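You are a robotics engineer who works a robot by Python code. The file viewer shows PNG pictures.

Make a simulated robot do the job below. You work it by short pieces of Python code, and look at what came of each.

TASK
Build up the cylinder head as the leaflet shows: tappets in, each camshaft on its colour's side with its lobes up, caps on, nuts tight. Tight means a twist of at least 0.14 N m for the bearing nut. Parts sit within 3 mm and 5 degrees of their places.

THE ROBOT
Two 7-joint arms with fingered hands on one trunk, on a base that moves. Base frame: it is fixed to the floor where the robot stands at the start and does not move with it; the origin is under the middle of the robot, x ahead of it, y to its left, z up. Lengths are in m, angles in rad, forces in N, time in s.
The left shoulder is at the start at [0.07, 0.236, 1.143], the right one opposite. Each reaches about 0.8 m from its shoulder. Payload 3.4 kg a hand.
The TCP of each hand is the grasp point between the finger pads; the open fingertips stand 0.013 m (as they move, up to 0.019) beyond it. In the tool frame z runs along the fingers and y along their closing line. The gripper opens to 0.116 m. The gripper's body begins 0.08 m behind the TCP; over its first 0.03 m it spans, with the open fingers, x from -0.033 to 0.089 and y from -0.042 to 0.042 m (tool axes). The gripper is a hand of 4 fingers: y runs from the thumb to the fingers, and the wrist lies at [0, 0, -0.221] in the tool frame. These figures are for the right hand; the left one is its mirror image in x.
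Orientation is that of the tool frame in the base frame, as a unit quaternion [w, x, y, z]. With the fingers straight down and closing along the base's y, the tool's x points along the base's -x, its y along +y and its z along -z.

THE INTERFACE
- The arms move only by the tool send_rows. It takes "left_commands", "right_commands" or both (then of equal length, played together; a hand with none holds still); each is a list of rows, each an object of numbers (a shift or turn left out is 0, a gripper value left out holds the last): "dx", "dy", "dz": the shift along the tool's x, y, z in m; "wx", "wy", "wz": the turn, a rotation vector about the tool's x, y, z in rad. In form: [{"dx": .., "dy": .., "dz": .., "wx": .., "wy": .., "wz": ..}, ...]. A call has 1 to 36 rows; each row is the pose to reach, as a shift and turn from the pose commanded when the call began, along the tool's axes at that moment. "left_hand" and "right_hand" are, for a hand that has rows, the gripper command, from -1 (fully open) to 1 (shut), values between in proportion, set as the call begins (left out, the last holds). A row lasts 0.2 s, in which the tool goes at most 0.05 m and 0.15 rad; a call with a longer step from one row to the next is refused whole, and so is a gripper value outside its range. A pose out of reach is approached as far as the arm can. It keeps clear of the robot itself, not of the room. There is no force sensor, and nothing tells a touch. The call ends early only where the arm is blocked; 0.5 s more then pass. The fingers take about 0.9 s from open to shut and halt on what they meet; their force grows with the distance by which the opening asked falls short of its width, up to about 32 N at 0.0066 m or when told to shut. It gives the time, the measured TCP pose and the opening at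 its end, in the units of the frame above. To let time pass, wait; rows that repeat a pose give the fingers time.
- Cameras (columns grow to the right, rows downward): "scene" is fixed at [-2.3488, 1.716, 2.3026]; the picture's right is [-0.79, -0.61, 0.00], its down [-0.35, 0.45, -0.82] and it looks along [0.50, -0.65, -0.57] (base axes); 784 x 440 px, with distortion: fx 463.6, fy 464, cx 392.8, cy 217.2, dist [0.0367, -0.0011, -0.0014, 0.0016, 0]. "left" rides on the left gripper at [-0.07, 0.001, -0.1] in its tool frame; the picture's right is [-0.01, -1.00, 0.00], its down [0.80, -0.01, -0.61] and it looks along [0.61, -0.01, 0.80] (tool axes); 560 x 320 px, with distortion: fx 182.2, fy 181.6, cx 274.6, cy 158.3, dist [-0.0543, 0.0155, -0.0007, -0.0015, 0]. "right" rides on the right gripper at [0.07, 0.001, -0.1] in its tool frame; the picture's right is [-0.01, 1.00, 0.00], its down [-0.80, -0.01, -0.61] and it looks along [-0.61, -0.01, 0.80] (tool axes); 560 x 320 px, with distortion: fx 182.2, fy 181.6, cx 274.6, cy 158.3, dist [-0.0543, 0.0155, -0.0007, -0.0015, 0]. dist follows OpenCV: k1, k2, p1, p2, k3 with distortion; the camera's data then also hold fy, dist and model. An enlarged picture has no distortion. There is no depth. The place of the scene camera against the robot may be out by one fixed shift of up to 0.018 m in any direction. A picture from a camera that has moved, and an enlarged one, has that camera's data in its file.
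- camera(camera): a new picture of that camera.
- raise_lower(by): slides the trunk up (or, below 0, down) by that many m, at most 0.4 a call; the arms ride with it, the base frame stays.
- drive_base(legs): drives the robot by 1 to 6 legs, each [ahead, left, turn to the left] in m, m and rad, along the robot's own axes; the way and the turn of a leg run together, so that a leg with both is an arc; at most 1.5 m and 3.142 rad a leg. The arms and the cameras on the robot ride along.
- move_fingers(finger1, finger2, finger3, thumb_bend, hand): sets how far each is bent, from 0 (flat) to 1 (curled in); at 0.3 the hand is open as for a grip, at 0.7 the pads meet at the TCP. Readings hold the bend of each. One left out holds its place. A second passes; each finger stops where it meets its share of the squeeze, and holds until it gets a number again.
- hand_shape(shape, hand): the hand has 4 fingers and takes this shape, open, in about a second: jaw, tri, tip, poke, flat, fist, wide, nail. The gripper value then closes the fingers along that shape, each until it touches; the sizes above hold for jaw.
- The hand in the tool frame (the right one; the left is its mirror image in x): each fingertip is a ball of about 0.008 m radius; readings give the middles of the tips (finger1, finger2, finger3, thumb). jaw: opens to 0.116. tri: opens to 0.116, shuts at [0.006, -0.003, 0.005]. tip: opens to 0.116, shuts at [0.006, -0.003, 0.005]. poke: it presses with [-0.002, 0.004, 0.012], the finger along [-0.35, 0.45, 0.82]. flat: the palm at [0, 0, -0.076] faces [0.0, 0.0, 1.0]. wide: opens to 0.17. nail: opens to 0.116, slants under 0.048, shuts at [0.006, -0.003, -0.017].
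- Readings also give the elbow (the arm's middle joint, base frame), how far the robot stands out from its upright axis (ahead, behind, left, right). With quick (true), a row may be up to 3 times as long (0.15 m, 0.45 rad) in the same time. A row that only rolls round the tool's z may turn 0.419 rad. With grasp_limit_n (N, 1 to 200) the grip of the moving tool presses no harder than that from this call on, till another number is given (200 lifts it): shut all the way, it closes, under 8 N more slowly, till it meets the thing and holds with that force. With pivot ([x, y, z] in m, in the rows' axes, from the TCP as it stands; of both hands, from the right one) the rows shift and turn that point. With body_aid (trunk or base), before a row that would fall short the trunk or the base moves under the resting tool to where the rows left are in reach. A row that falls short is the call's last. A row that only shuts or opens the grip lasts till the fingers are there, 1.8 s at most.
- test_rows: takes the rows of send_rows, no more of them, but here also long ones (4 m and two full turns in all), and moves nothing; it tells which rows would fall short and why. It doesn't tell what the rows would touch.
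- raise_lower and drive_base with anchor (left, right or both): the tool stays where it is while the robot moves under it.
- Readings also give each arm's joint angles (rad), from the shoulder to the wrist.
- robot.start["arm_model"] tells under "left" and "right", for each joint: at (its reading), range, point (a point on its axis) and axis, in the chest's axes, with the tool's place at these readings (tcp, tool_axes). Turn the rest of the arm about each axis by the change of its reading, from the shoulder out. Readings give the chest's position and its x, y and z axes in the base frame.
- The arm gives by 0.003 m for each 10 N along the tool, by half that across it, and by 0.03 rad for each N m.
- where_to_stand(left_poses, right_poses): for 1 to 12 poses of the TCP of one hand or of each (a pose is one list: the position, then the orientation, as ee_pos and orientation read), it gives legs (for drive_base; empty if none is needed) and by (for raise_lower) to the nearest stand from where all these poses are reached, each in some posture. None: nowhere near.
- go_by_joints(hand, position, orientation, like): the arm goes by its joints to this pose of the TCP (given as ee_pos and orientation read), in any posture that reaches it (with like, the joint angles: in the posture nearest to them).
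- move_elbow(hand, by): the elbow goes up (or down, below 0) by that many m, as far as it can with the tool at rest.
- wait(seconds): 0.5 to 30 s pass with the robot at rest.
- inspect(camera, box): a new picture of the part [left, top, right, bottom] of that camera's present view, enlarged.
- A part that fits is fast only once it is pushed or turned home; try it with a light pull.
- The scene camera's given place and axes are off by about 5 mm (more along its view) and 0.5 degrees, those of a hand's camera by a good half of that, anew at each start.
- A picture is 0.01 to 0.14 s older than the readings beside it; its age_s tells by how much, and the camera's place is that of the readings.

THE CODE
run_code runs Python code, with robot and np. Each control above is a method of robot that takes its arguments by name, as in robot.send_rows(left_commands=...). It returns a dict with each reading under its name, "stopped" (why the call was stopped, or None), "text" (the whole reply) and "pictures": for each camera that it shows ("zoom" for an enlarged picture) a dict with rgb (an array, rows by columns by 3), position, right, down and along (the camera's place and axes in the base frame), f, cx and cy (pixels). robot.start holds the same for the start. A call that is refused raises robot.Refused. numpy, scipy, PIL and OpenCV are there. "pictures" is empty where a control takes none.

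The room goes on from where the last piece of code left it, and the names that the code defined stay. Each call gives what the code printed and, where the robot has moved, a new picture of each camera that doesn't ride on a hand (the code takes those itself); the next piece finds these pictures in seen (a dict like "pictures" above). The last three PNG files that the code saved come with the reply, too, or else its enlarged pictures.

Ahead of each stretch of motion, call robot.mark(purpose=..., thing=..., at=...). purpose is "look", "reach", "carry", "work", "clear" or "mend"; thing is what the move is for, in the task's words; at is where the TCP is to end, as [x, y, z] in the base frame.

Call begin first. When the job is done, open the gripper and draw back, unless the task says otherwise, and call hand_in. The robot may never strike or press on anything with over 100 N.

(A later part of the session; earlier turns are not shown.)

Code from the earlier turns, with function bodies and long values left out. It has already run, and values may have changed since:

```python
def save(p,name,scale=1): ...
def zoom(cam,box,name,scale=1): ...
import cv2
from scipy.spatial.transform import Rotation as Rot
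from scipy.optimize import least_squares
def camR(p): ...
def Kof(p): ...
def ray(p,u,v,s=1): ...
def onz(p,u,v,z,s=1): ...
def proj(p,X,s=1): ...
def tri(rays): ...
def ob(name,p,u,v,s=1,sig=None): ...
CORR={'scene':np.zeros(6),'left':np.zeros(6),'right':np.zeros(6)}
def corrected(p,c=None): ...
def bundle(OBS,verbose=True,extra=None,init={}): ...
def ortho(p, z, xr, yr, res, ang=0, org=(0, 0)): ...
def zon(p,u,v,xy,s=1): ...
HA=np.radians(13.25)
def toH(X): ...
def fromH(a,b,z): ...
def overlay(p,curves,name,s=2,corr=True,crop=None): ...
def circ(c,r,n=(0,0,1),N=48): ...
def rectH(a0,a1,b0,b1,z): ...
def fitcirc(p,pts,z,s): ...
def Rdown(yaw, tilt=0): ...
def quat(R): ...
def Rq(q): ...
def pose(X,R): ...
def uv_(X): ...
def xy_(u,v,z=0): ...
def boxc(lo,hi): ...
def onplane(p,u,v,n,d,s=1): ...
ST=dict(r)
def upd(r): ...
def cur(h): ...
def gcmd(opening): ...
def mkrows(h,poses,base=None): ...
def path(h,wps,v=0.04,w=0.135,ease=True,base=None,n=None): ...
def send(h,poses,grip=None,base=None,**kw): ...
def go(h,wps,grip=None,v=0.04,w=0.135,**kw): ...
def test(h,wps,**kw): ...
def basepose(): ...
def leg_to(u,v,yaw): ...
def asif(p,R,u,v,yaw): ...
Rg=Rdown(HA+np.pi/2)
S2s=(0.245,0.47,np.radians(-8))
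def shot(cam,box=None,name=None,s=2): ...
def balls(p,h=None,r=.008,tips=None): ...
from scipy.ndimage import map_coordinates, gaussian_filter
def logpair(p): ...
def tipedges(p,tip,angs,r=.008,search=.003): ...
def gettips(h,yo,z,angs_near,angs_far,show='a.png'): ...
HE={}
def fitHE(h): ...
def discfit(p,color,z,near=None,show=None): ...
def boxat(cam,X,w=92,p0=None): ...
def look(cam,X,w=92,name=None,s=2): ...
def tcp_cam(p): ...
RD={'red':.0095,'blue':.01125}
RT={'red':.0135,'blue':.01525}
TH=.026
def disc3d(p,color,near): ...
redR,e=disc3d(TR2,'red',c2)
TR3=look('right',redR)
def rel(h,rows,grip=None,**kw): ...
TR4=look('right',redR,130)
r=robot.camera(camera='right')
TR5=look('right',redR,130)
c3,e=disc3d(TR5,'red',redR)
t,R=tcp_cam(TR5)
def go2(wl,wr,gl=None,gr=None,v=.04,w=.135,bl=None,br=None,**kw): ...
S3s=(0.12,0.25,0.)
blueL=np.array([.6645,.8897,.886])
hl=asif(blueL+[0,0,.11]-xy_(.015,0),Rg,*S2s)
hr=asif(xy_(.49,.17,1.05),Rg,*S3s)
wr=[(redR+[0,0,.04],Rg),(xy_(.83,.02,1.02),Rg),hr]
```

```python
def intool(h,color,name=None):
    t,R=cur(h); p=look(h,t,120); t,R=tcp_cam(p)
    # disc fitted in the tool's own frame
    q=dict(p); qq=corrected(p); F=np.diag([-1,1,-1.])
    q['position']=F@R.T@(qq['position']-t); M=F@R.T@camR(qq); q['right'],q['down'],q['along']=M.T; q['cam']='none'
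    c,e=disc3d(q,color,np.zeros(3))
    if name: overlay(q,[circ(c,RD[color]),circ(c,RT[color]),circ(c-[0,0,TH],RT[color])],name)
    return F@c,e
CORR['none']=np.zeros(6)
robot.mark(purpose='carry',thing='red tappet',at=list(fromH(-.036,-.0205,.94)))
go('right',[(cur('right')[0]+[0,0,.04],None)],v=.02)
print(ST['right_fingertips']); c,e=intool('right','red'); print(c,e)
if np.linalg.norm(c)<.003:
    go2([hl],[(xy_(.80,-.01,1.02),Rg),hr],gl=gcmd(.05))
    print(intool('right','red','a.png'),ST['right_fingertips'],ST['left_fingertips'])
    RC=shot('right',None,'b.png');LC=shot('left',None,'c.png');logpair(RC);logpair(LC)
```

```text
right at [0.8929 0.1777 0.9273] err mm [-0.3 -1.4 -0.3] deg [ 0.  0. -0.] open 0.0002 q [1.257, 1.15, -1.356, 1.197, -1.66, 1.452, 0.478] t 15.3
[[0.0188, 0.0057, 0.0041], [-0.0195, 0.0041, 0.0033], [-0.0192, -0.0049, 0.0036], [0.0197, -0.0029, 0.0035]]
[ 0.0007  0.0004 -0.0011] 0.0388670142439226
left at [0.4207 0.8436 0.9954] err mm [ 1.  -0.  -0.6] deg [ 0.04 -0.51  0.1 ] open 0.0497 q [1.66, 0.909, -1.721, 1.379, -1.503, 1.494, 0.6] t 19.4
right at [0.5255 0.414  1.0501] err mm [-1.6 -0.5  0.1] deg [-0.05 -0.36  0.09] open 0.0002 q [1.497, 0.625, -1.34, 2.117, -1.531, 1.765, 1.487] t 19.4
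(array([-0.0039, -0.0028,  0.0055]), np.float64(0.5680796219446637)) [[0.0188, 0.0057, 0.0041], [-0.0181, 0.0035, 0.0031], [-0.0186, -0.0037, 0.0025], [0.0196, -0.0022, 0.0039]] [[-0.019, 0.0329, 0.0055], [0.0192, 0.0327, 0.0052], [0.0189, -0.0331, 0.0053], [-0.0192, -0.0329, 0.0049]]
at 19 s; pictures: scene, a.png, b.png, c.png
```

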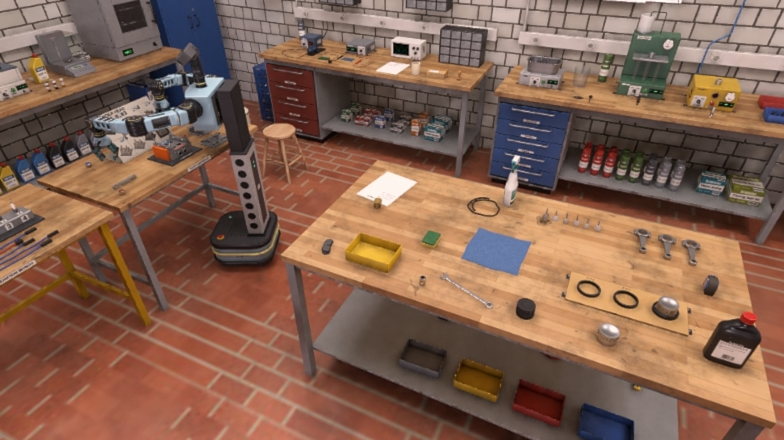

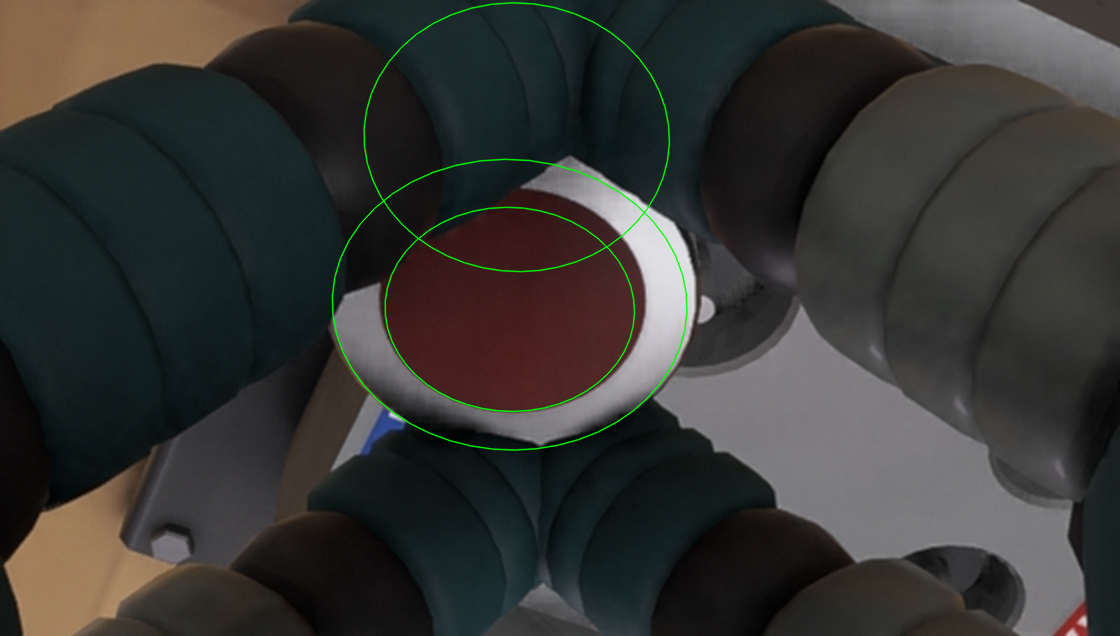

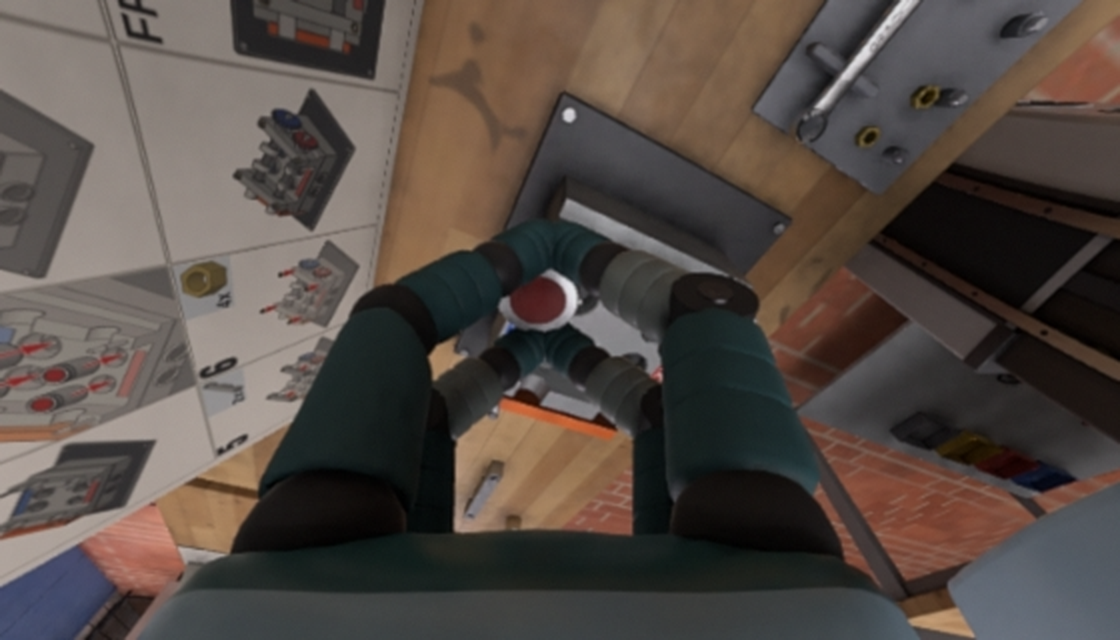

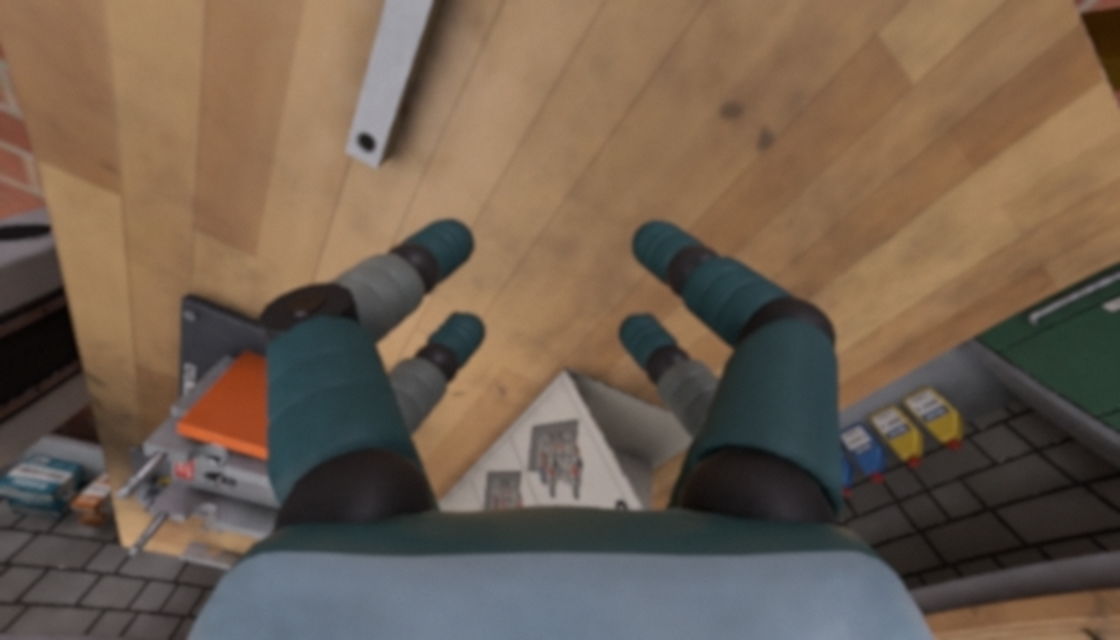

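```python
t,R=cur('right')
A1=look('right',t,120,'a.png')
A2=look('scene',t,60,'b.png',1.5)
A3=look('right',t,120,'c.png')
print(np.abs(A1['rgb'].astype(int)-A3['rgb']).mean())
```

```text
0.8412473794549267
at 19 s; pictures: a.png, b.png, c.png
```

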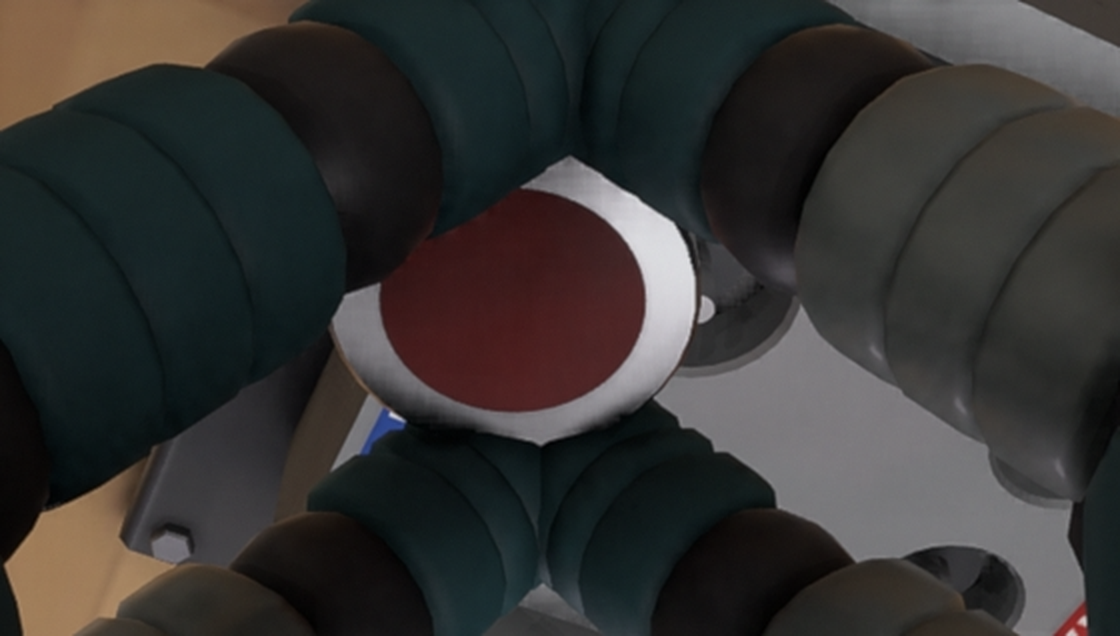

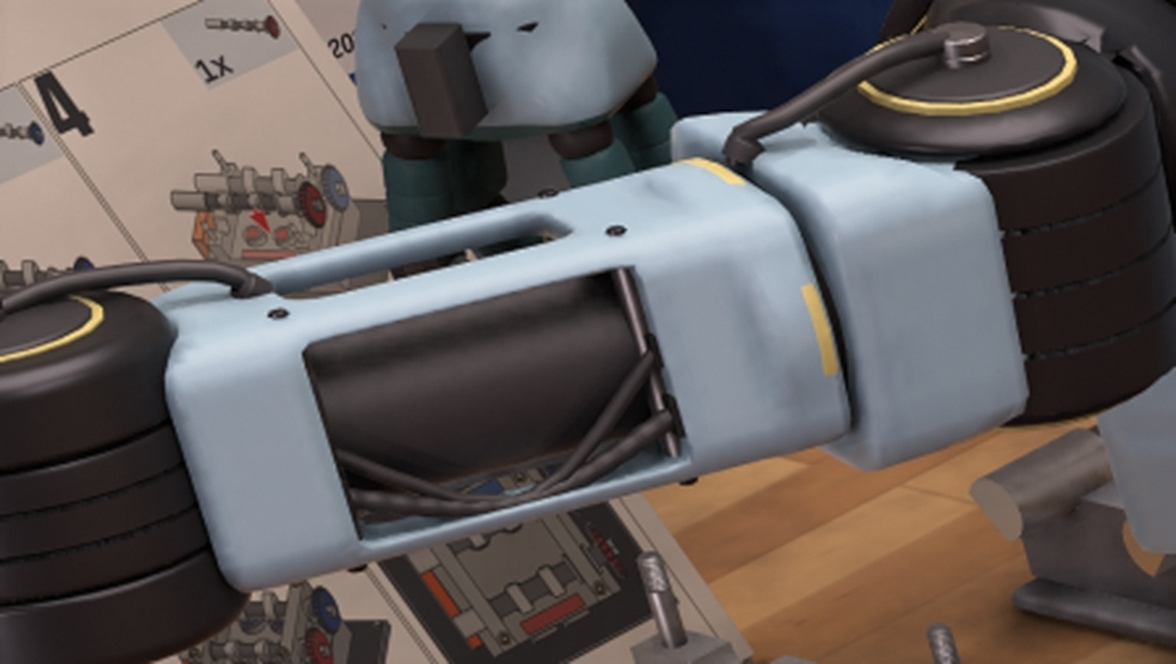

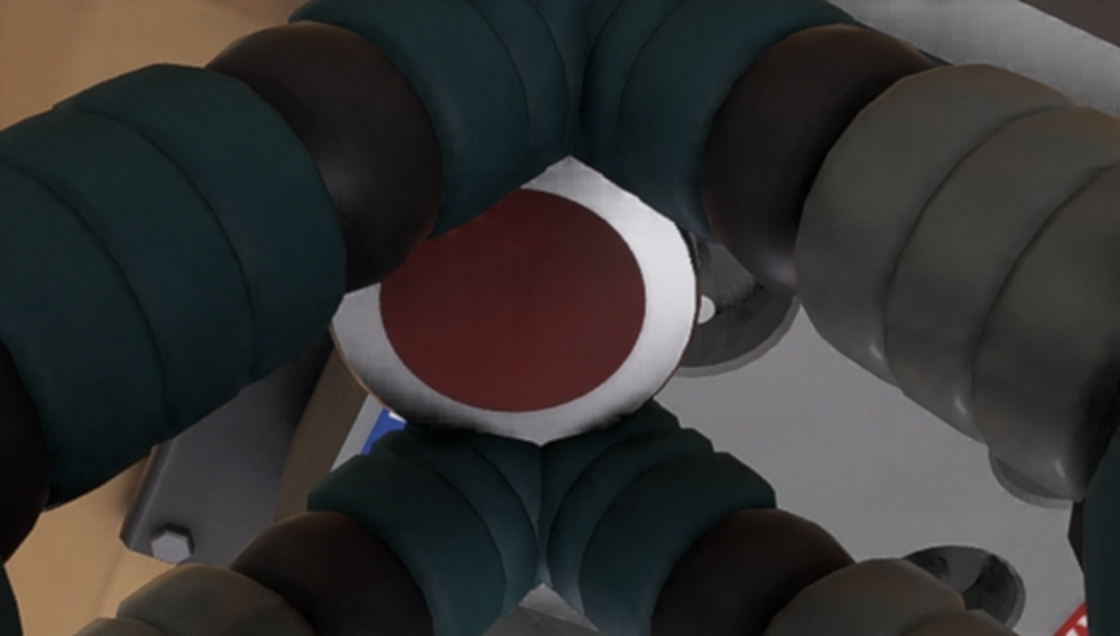

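```python
def toolview(p):
    """the picture with its camera given in the tool frame"""
    t,R=HE[p['cam']]; q=dict(p); q['position']=t; q['right'],q['down'],q['along']=R.T; q['cam']='none'; return q
def discedges(p,color,uv):
    im=gaussian_filter(p['rgb'].astype(float),(.7,.7,0)); R_,G_,B_=im[...,0],im[...,1],im[...,2]
    sc=(R_-np.maximum(G_,B_))/(im.sum(2)+20) if color=='red' else (B_-R_)/(im.sum(2)+20)
    m=sc>(.2 if color=='red' else .15); n,lab,stt,cen=cv2.connectedComponentsWithStats(m.astype('u1'))
    k=1+np.argmin([np.linalg.norm(cen[i]-uv)+(1e4 if stt[i,4]<200 else 0) for i in range(1,n)]); c0=cen[k]; pts=[]
    rmax=max(stt[k,2],stt[k,3])*.7+6; G=G_ if color=='red' else R_; g0=np.median(G[lab==k])
    for a in np.linspace(0,2*np.pi,90,endpoint=False):
        rr=np.arange(0,rmax,.1); e=np.array([np.cos(a),np.sin(a)]); pp=c0+rr[:,None]*e
        v=map_coordinates(sc,[pp[:,1],pp[:,0]],order=1,mode='nearest'); j=np.argmax(v<.1)
        if j<40 or j+40>len(rr): continue
        g=map_coordinates(G,[pp[:,1],pp[:,0]],order=1,mode='nearest'); go_=g[j+30]; gi=g[j-35]
        if go_<gi+18 or im[int(np.clip(pp[j+30,1],0,im.shape[0]-1)),int(np.clip(pp[j+30,0],0,im.shape[1]-1)),0]<.85*go_: continue
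        jj=j-35+np.argmax(g[j-35:j+31]>(gi+go_)/2); pts.append(pp[jj])
    return np.array(pts)
def disc5(q,color,c0,n0,name=None):
    pts=discedges(q,color,proj(corrected(q),c0)[0]); qq=corrected(q); rs=np.array([ray(qq,*a)[1] for a in pts]); o=qq['position']
    n0=np.array(n0,float)
    def nn(x): n=n0+np.array([x[3],x[4],0]); return n/np.linalg.norm(n)
    def f(x):
        n=nn(x); X=o+rs*(((x[:3]-o)@n)/(rs@n))[:,None]; return (np.linalg.norm(X-x[:3],axis=1)-RD[color])/.00005
    s=least_squares(f,np.r_[c0,0,0],loss='cauchy',x_scale=[.001]*3+[.02]*2); c=s.x[:3];n=nn(s.x)
    if name: overlay(q,[circ(c,RD[color],n),circ(c,RT[color],n),circ(c-n*TH,RT[color],n)]+[(X_,(255,255,0)) for X_ in (o+rs*.1)[::3]],name)
    return c,n,float(np.median(np.abs(s.fun))*.05),len(pts)
print(disc5(toolview(A1),'red',[0,0,0],[0,0,-1],'a.png'))
print(disc5(toolview(TR5),'red',[0,0,0],[0,0,-1]),disc5(toolview(TR3),'red',[0,0,0],[0,0,-1]))
```

```text
(array([ 0.0013, -0.0023, -0.0008]), array([ 0.0372,  0.0097, -0.9993]), 0.0063852557553052, 68)
(array([-0.0003,  0.0006, -0.0007]), array([-0.0014,  0.0022, -1.    ]), 0.00854774424065112, 90) (array([ 0.0008, -0.0013, -0.0014]), array([ 0.0008,  0.0011, -1.    ]), 0.007732295754222206, 90)
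at 19 s; pictures: a.png
```

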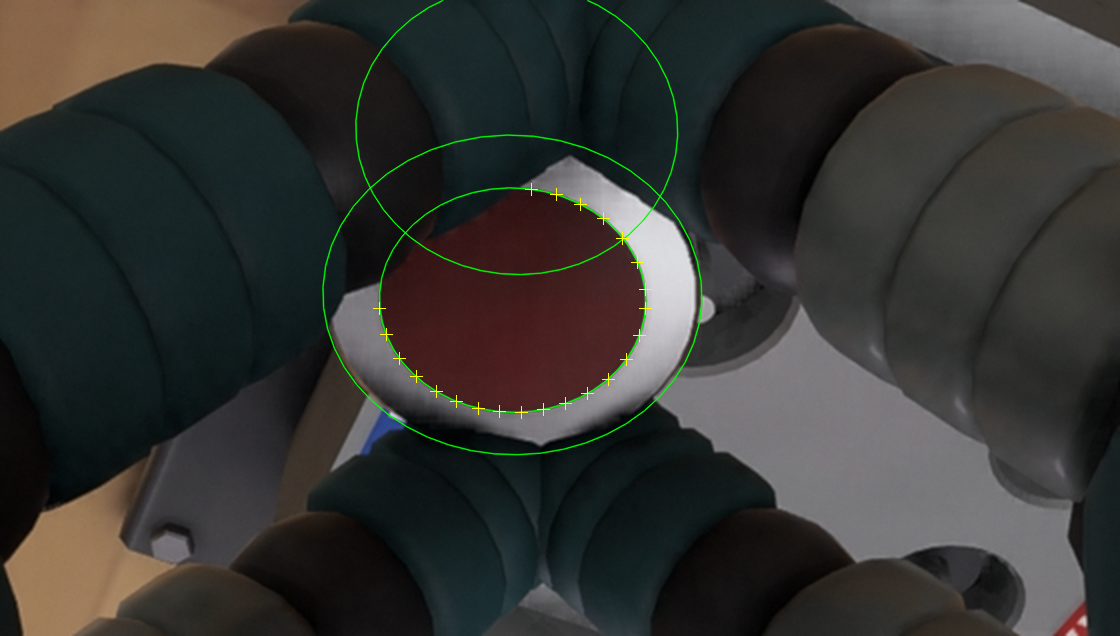

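```python
VA=[look('right',fromH(0,0,.93),150,'a.png',2.5),look('right',fromH(0.0,-.12,.87),170,'b.png',2.5)]
test('right',[(fromH(-.036,-.0205,1.055),Rg),(fromH(-.036,-.0205,.94),Rg)])
```

```text
every row is in reach
right fingertips at the last pose, as now bent (base frame): [[0.389, 0.425, 0.935], [0.384, 0.463, 0.936], [0.39, 0.464, 0.936], [0.398, 0.426, 0.935]]
at 19 s; pictures: scene, a.png, b.png
```

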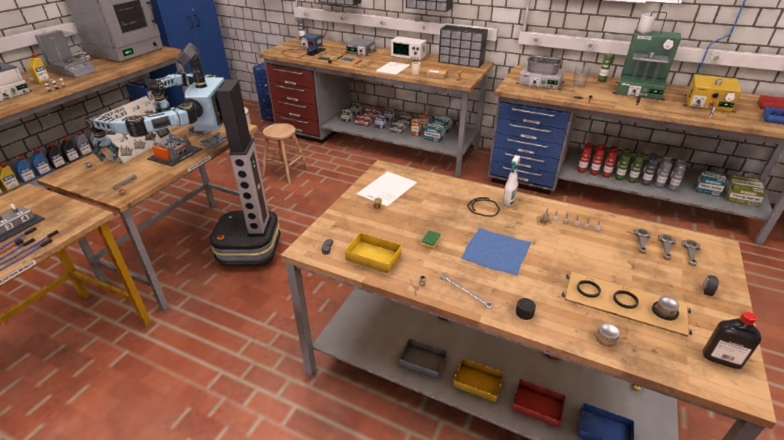

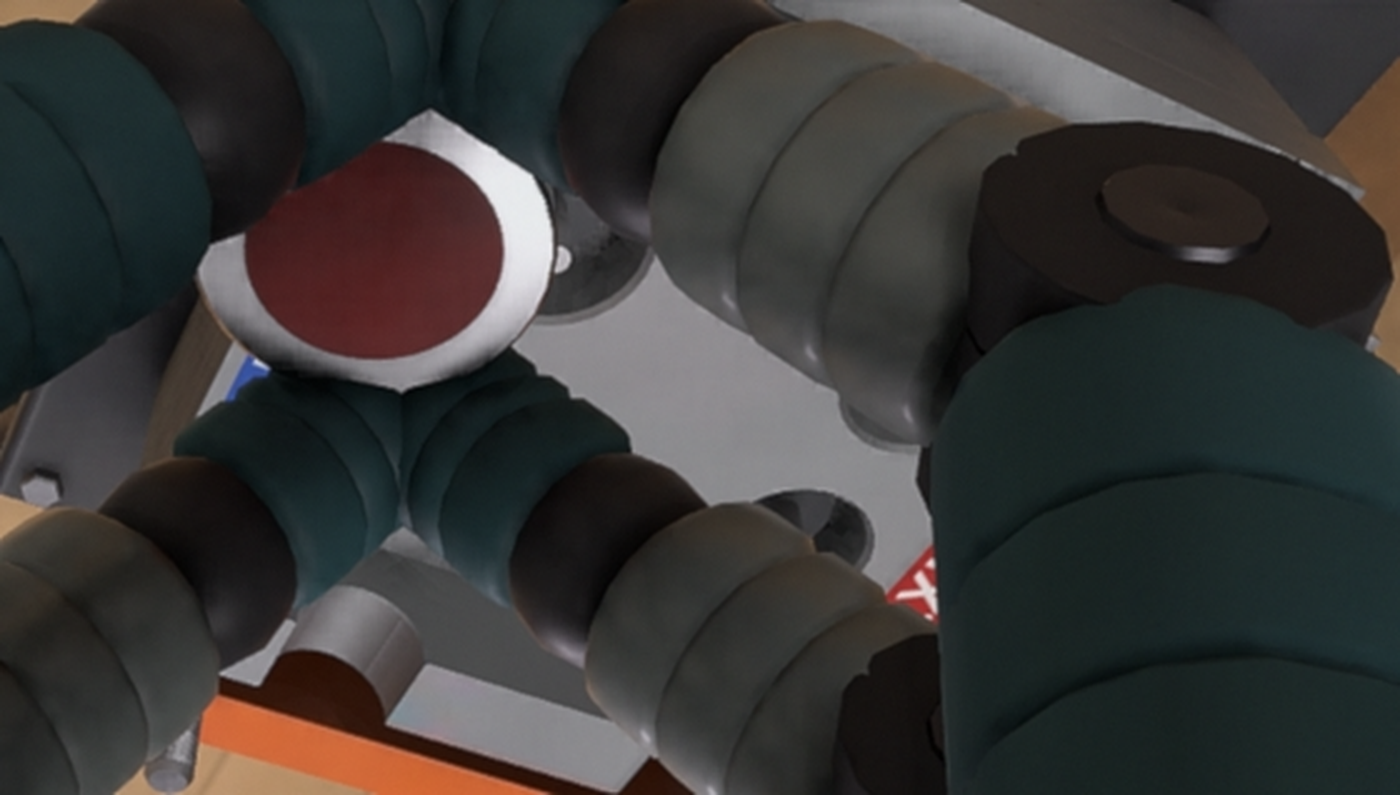

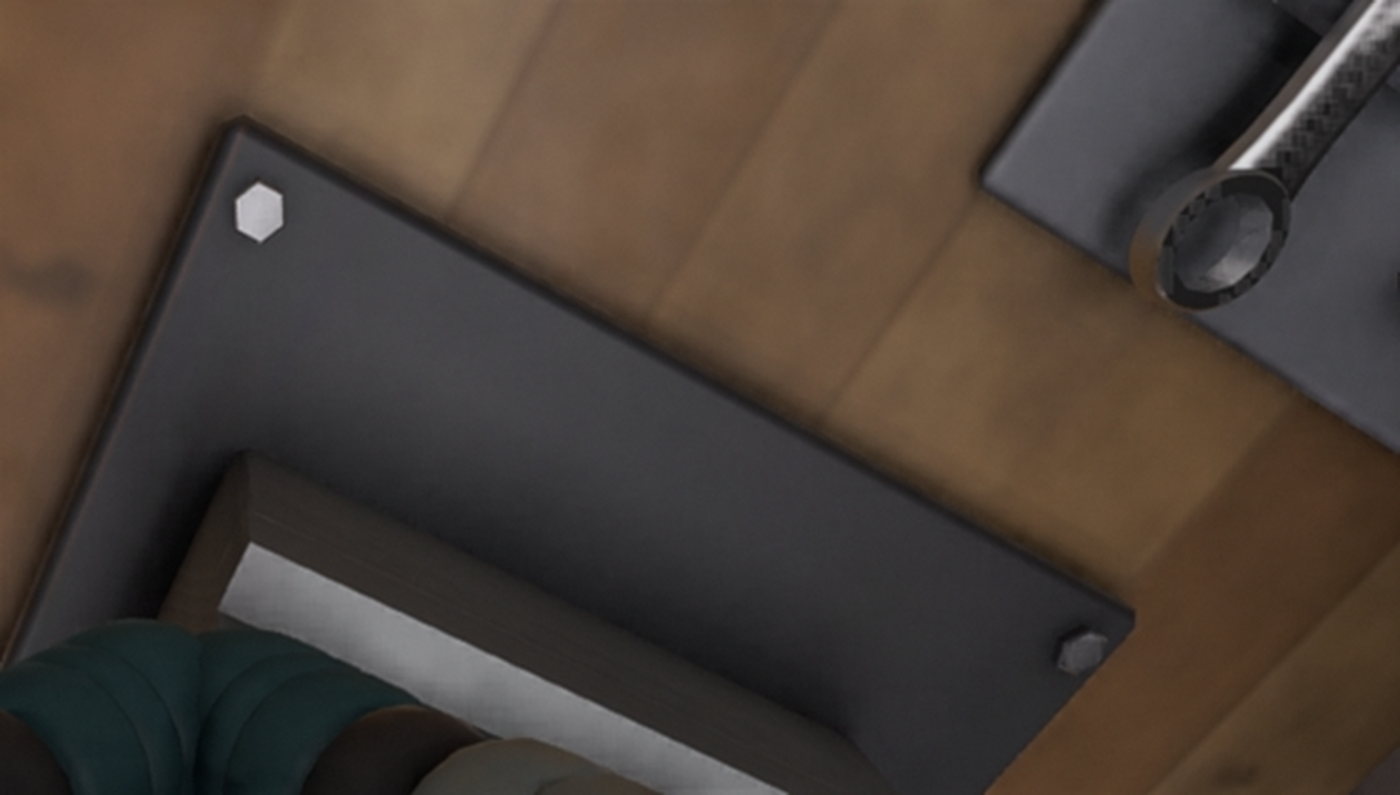

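```python
robot.mark(purpose='carry',thing='red tappet',at=list(fromH(-.036,-.0205,.94)))
base=tcp_cam(shot('right'))
send('right',path('right',[(fromH(-.036,-.015,1.06),Rg)],base=base),base=base)
t,R=cur('right');A1=look('right',t,120); print(disc5(toolview(A1),'red',[0,0,0],[0,0,-1]),ST['right_fingertips'],tcp_cam(A1)[0],t); logpair(A1)
VB=[look('right',fromH(-.036,-.045,.93),92,'a.png',2.5),look('right',fromH(0.036,-.045,.93),92,'b.png',2.5)]
VB0=shot('right',None,'c.png',2.5)
```

```text
(array([ 0.0016, -0.0028, -0.0003]), array([ 0.0695, -0.0387, -0.9968]), 0.009684245632578768, 66) [[0.0188, 0.0057, 0.0041], [-0.0181, 0.0035, 0.0031], [-0.0186, -0.0037, 0.0025], [0.0189, -0.0014, 0.003]] [0.39   0.4511 1.0622] [0.3897 0.4491 1.061 ]
at 21 s; pictures: scene, a.png, b.png, c.png
```

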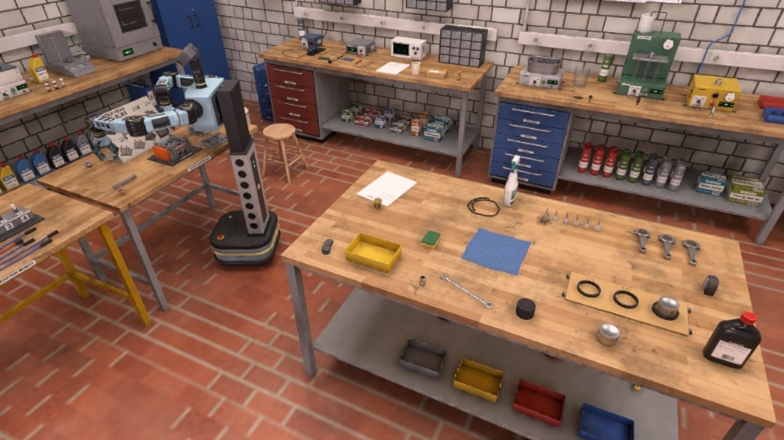

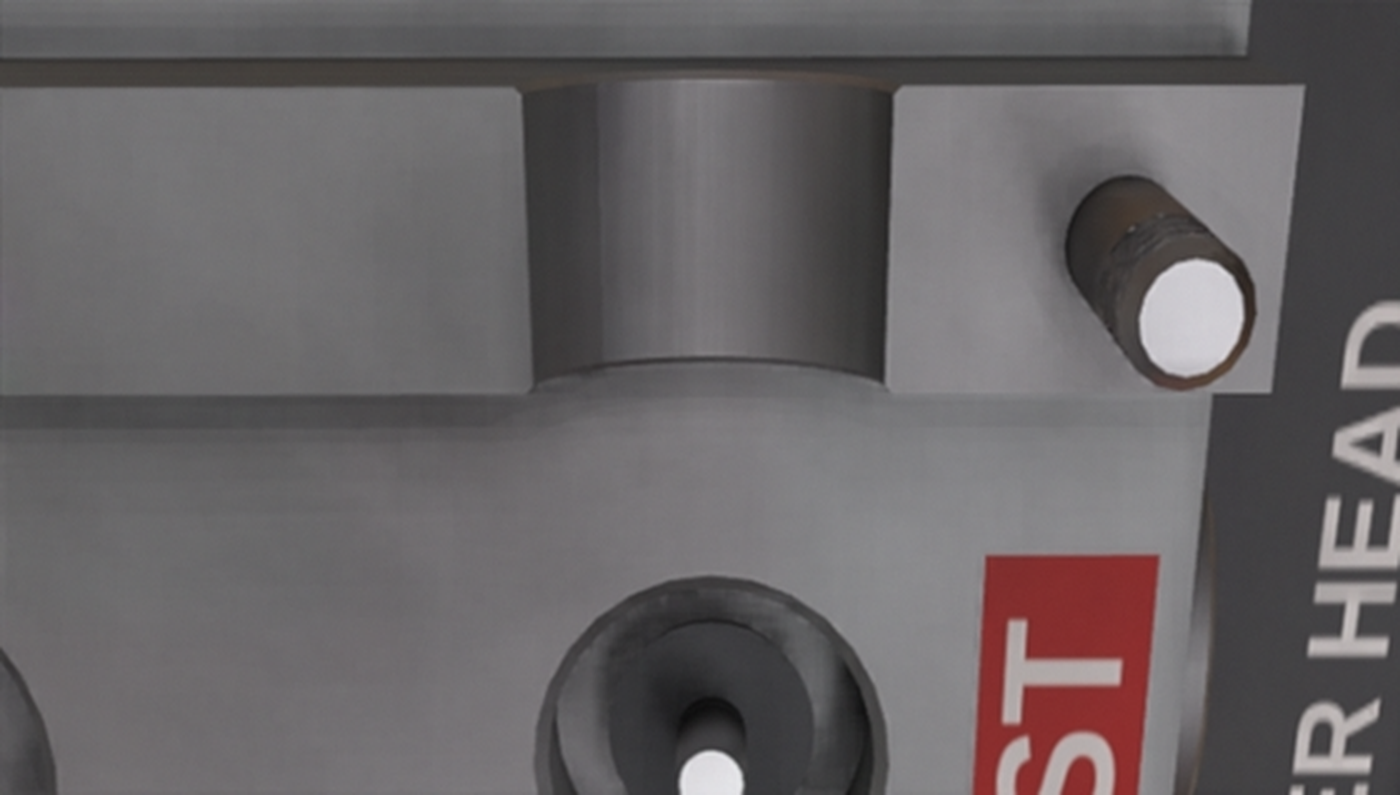

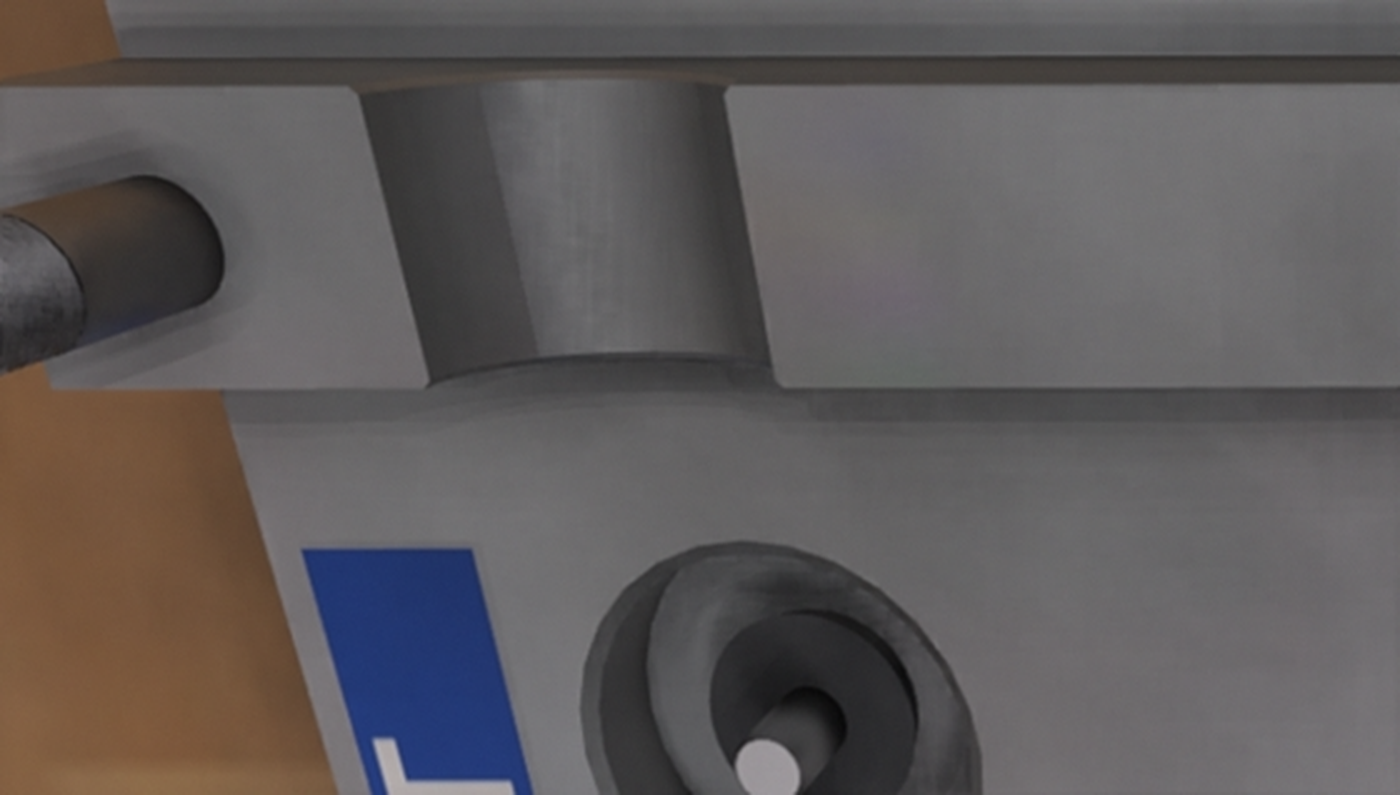

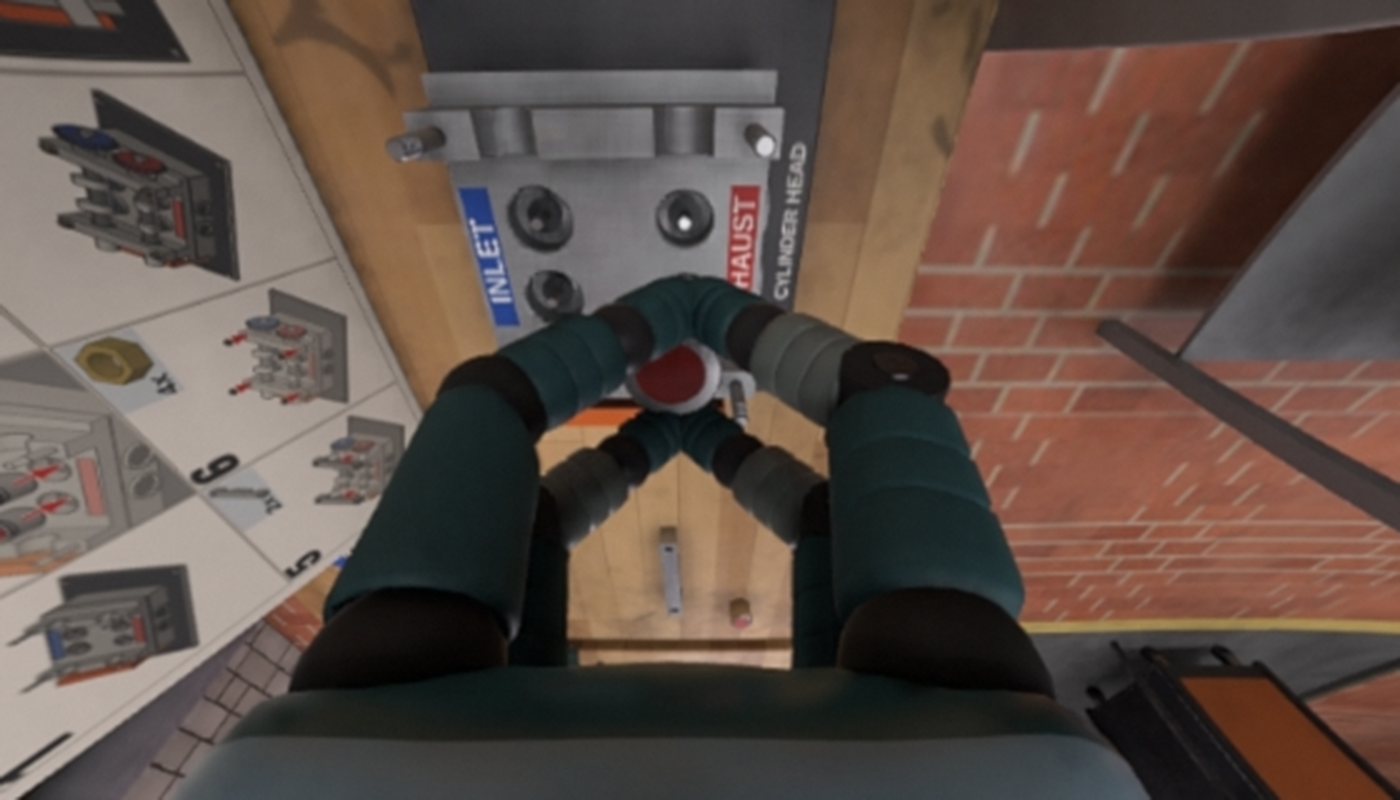

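```python
VB+= [look('right',fromH(-.036,-.015,.926),92),look('right',fromH(.04,-.015,.926),92),look('right',fromH(.045,.02,.926),92),look('right',fromH(.07,-.06,.97),92),look('right',fromH(-.06,.06,.97),92)]
q0,q1=corrected(VB[0]),corrected(VB[1])
for z in (.950,.952,.954):
    a,b,c_=[toH(onz(q,*uv,z,2.5)) for q,uv in [(q0,(1304,85)),(q0,(1271,392)),(q1,(53,389))]]; print('wall',a,b,c_,np.linalg.norm(b-c_))
for z in (.926,.928,.930):
    print('deck',[toH(onz(q,*uv,z,2.5))[:2] for q,uv in [(q0,(1247,54)),(q1,(121,58)),(q0,(986,556)),(q0,(1160,555)),(q1,(302,549)),(q1,(472,549))]])
print('deckFR tri',toH(tri([ray(q1,121,58,2.5),ray(corrected(VA[1]),251,543,2.5)])[0]),tri([ray(q1,121,58,2.5),ray(corrected(VA[1]),251,543,2.5)])[1])
print('deckNR tri',toH(tri([ray(q0,1247,54,2.5),ray(corrected(VA[0]),1364,191,2.5)])[0]))
print('stem FR',toH(tri([ray(q1,767,769,2.5),ray(corrected(VA[0]),558,259,2.5)])[0]))
print('stud',[toH(onz(q0,1191,317,z,2.5)) for z in (.984,.986)])
save(VB[2],'a.png',2);save(VB[4],'b.png',2);save(VB[5],'c.png',2)
```

```text
wall [-0.0768 -0.0676  0.95  ] [-0.0768 -0.0491  0.95  ] [ 0.0773 -0.0498  0.95  ] 0.15413964912775235
wall [-0.0764 -0.0677  0.952 ] [-0.0764 -0.0494  0.952 ] [ 0.0762 -0.0501  0.952 ] 0.1526828810924347
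wall [-0.0761 -0.0679  0.954 ] [-0.0761 -0.0498  0.954 ] [ 0.0752 -0.0504  0.954 ] 0.15122611305711708
deck [array([-0.0768, -0.0676]), array([ 0.0768, -0.0682]), array([-0.0593, -0.0332]), array([-0.0736, -0.0331]), array([ 0.074 , -0.0337]), array([ 0.0598, -0.0336])]
deck [array([-0.0765, -0.0678]), array([ 0.0758, -0.0683]), array([-0.0591, -0.0336]), array([-0.0733, -0.0336]), array([ 0.0731, -0.0342]), array([ 0.059 , -0.0341])]
deck [array([-0.0762, -0.0679]), array([ 0.0748, -0.0684]), array([-0.0589, -0.034 ]), array([-0.073, -0.034]), array([ 0.0721, -0.0346]), array([ 0.0582, -0.0345])]
deckFR tri [ 0.0754 -0.0733  0.924 ] [0.005644805484380953, 0.005644805484381096]
deckNR tri [-0.0787 -0.0727  0.9245]
stem FR [ 0.0358 -0.0184  0.9353]
stud [array([-0.0652, -0.0588,  0.984 ]), array([-0.0649, -0.0591,  0.986 ])]
at 21 s; pictures: a.png, b.png, c.png
```

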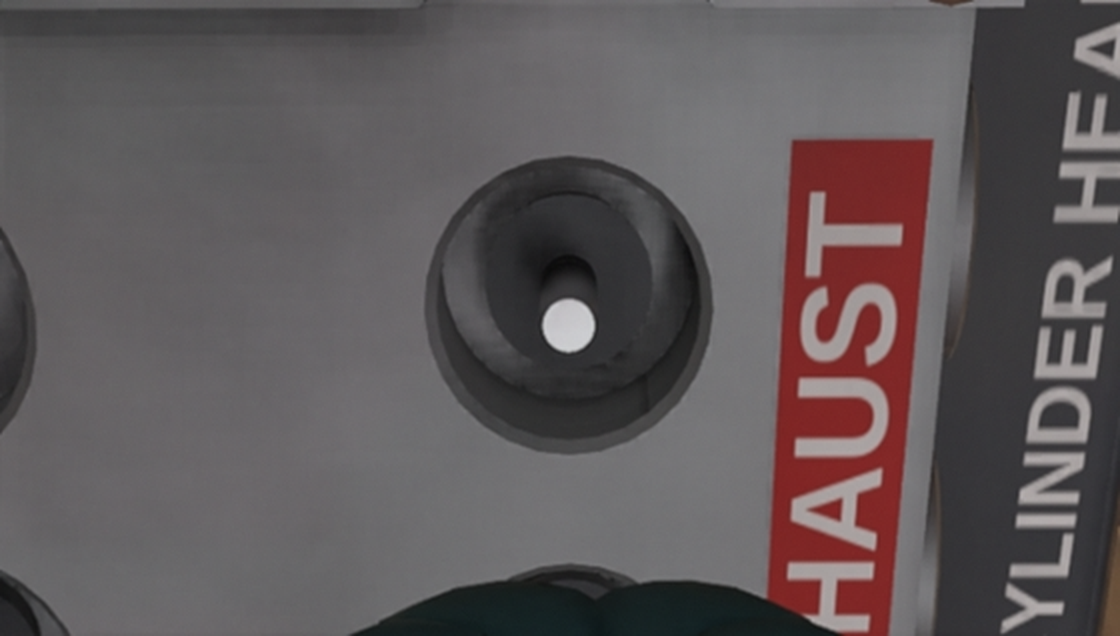

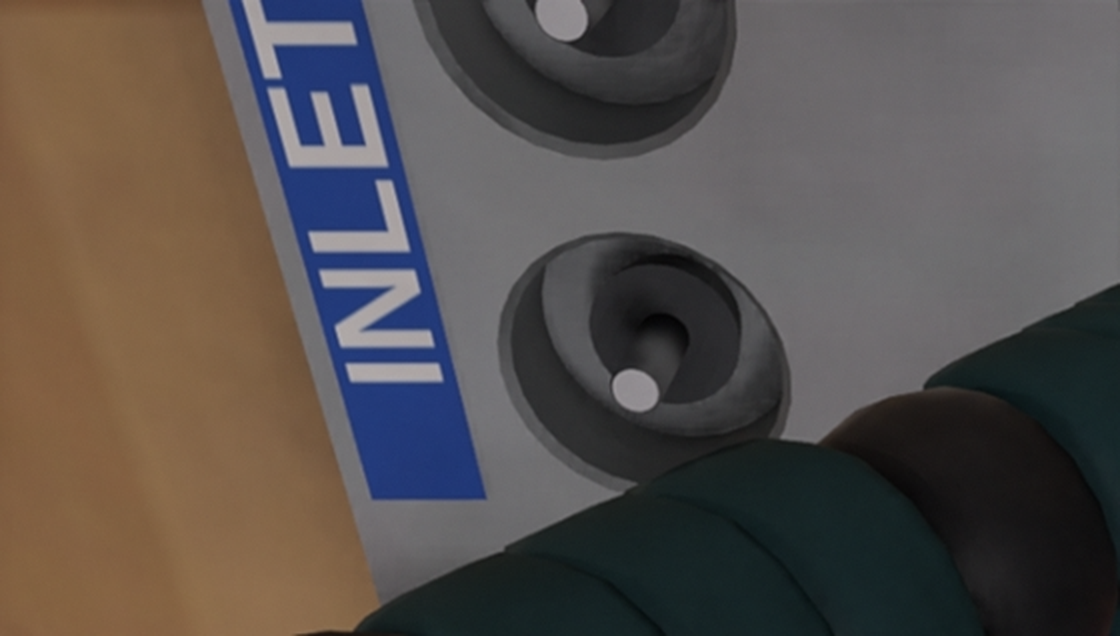

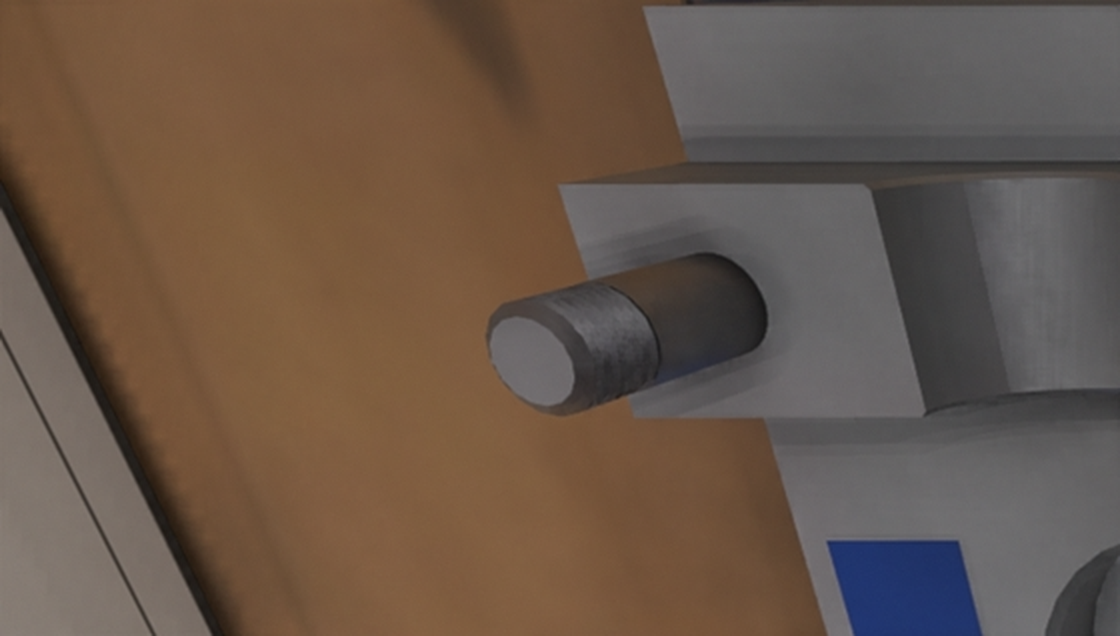

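```python
DIM=dict(A=.075,wi=.0535,wo=.0715,wh=.024,do=.084,ba=.036,bb=.0205,rr=.0147,rb=.0167,sa=.064,sb=.0625,sh=.057,sr=.003,vh=.006,vr=.0027,l0=.058,l1=.072,lb=.038,sw=.0122)
def seg(p,q,n=10,m=.12): 
    t=np.linspace(m,1-m,n)[:,None]; p=np.array(p,float);q=np.array(q,float); return p+t*(q-p),np.tile((q-p)/np.linalg.norm(q-p),(n,1))
def cir(c,r,n=32):
    t=np.linspace(0,2*np.pi,n,endpoint=False); return np.c_[c[0]+r*np.cos(t),c[1]+r*np.sin(t),np.full(n,c[2])],np.c_[-np.sin(t),np.cos(t),0*t]
def headmodel(D):
    M={}
    for sa,na in((1,'F'),(-1,'N')):
        for sb,nb in((1,'L'),(-1,'R')):
            k=na+nb
            M['bore'+k]=cir((sa*D['ba'],sb*D['bb'],0),D['rb'] if sa>0 else D['rr'],40)
            M['stem'+k]=cir((sa*D['ba'],sb*D['bb'],D['vh']),D['vr'],12)
            M['stud'+k]=cir((sa*D['sa'],sb*D['sb'],D['sh']),D['sr'],14)
            M['wend'+k]=seg((sa*D['A'],sb*D['wi'],D['wh']),(sa*D['A'],sb*D['wo'],D['wh']),8)
            for nm,b in(('i',D['wi']),('o',D['wo'])):
                M['wall'+nm+k]=seg((sa*(D['ba']+D['sw']),sb*b,D['wh']),(sa*D['A'],sb*b,D['wh']),8)
                M['wmid'+nm+k]=seg((0,sb*b,D['wh']),(sa*(D['ba']-D['sw']),sb*b,D['wh']),8)
            for nm,s in(('o',1),('i',-1)):
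                M['sad'+nm+k]=seg((sa*(D['ba']+s*D['sw']),sb*D['wi'],D['wh']),(sa*(D['ba']+s*D['sw']),sb*D['wo'],D['wh']),6,.2)
            M['lend'+k]=seg((sa*D['l0'],sb*D['lb'],0),(sa*D['l1'],sb*D['lb'],0),6)
            M['lin'+k]=seg((sa*D['l0'],0,0),(sa*D['l0'],sb*D['lb'],0),10,.05)
            M['lout'+k]=seg((sa*D['l1'],0,0),(sa*D['l1'],sb*D['lb'],0),10,.05)
            M['deck'+k]=seg((sa*D['A'],0,0),(sa*D['A'],sb*.045,0),10,.05)
            M['dout'+k]=seg((0,sb*D['do'],0),(sa*D['A'],sb*D['do'],0),12,.05)
    return M
def pinproj(q,X):
    c=(X-q['position'])@camR(q); return np.c_[q['f']*c[:,0]/c[:,2]+q['cx'],q['f']*c[:,1]/c[:,2]+q['cy']],c[:,2]
def findedges(q,X,T,win,minq=2.0):
    """for model points X with tangents T: the picture's edge point and normal"""
    if 'grad' not in q['_c']:
        im=gaussian_filter(q['rgb'].astype('f4'),(.9,.9,0)); q['_c']['grad']=(np.gradient(im,axis=1),np.gradient(im,axis=0))
    gx,gy=q['_c']['grad']; H,W=gx.shape[:2]
    uv,z=pinproj(q,X); uv2,_=pinproj(q,X+T*1e-4); t=uv2-uv; t/=np.linalg.norm(t,axis=1)[:,None]; n=np.c_[-t[:,1],t[:,0]]
    out=[]
    for i in range(len(X)):
        if z[i]<.02: continue
        w=max(win*q['f']/z[i],1.5)
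        if not(w+2<uv[i,0]<W-w-3 and w+2<uv[i,1]<H-w-3): continue
        s=np.arange(-w,w+.01,.2); gn=np.zeros((len(s),3));gt=gn.copy()
        for dt in(-1.5,0,1.5):
            pp=uv[i]+s[:,None]*n[i]+dt*t[i]
            for c in range(3):
                a=map_coordinates(gx[...,c],[pp[:,1],pp[:,0]],order=1);b=map_coordinates(gy[...,c],[pp[:,1],pp[:,0]],order=1)
                gn[:,c]+=(a*n[i,0]+b*n[i,1])/3;gt[:,c]+=(a*t[i,0]+b*t[i,1])/3
        g=np.sqrt((gn**2).mean(1));h=np.sqrt((gt**2).mean(1))
        pk=[j for j in range(1,len(s)-1) if g[j]>=g[j-1] and g[j]>g[j+1] and g[j]>minq and h[j]<.3*g[j]]
        if not pk: continue
        j=max(pk,key=lambda j:g[j]**.5*np.exp(-.7*(s[j]/w)**2))
        k=slice(max(j-5,0),j+6); ww=np.clip(g[k]-.8*g[j],0,None); out.append((i,uv[i]+n[i]*(s[k]@ww/ww.sum()),n[i],z[i]))
    return out
def prep(p):
    q=corrected(p); p.setdefault('_c',{}); q['_c']=p['_c']; return q
def T4(x):
    R=Rot.from_euler('z',x[3]).as_matrix()
    if len(x)>4: R=R@Rot.from_rotvec([x[4],x[5],0]).as_matrix()
    return R,np.array(x[:3])
def fithead(groups,x0s,free=(),wins=(.002,.001,.0006,.0005),skip=(),only=None,tilt=.004,model=headmodel,D0=None,verbose=True):
    """groups: lists of pictures taken from one camera pose; one head pose [x,y,z,yaw,rx,ry] each"""
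    D=dict(DIM if D0 is None else D0); xs=[np.r_[x,np.zeros(6-len(x))] for x in x0s]; Q=[[prep(p) for p in g] for g in groups]
    keys=[k for k in model(D) if not any(k.startswith(s) for s in skip) and (only is None or any(k.startswith(s) for s in only))]
    def pts(D): M=model(D); return np.vstack([M[k][0] for k in keys]),np.vstack([M[k][1] for k in keys])
    for win in wins:
        X,T=pts(D); E=[]
        for gi,g in enumerate(Q):
            R,t=T4(xs[gi])
            for q in g:
                e=findedges(q,X@R.T+t,T@R.T,win)
                if e: E.append((gi,q,np.array([a[0] for a in e]),np.array([a[1] for a in e]),np.array([a[2] for a in e])))
        def f(v):
            D2=dict(D); D2.update(zip(free,v[6*len(xs):])); X,_=pts(D2) if free else (X_,0); out=[]
            for gi,q,idx,uv,n in E:
                R,t=T4(v[6*gi:6*gi+6]); out.append(((pinproj(q,X[idx]@R.T+t)[0]-uv)*n).sum(1)/.4)
            for gi in range(len(xs)): out.append(v[6*gi+4:6*gi+6]/tilt)
            out.append((v[6*len(xs):]-np.array([D[k] for k in free]))/.003)
            return np.concatenate(out)
        X_=X
        s=least_squares(f,np.r_[np.concatenate(xs),[D[k] for k in free]],loss='cauchy',f_scale=max(1,win/.0005),x_scale=.001)
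        xs=[s.x[6*i:6*i+6] for i in range(len(xs))]; D.update(zip(free,s.x[6*len(xs):]))
    sd=np.sqrt(np.diag(np.linalg.pinv(s.jac.T@s.jac)))
    if verbose:
        for i,x in enumerate(xs): print('pose',x[:3],'yaw',round(np.degrees(x[3]),2),'tilt',np.round(np.degrees(x[4:]),2),'sd mm',np.round(sd[6*i:6*i+3]*1000,2))
        print('edges',len(s.fun),'inliers',int((np.abs(s.fun)<2).sum()),'med px',round(float(np.median(np.abs(s.fun))*.4),2))
        if free: print({k:round(D[k]*1000,2) for k in free})
    return xs,D
def showmodel(p,x,name,s=2,D=None,model=headmodel,extra=[]):
    R,t=T4(x); overlay(p,[a[0]@R.T+t for a in model(D or DIM).values()]+extra,name,s)
x0=np.r_[fromH(-.001,.003,.9315),HA]
xs,D=fithead([VB],[x0],wins=(.003,.002))
showmodel(VB[2],xs[0],'a.png');showmodel(VB[5],xs[0],'b.png');showmodel(VB[4],xs[0],'c.png')
```

```text
pose [0.4202 0.476  0.9314] yaw 12.99 tilt [-0.27 -0.08] sd mm [0.01 0.01 0.02]
edges 623 inliers 319 med px 0.77
at 21 s; pictures: a.png, b.png, c.png
```

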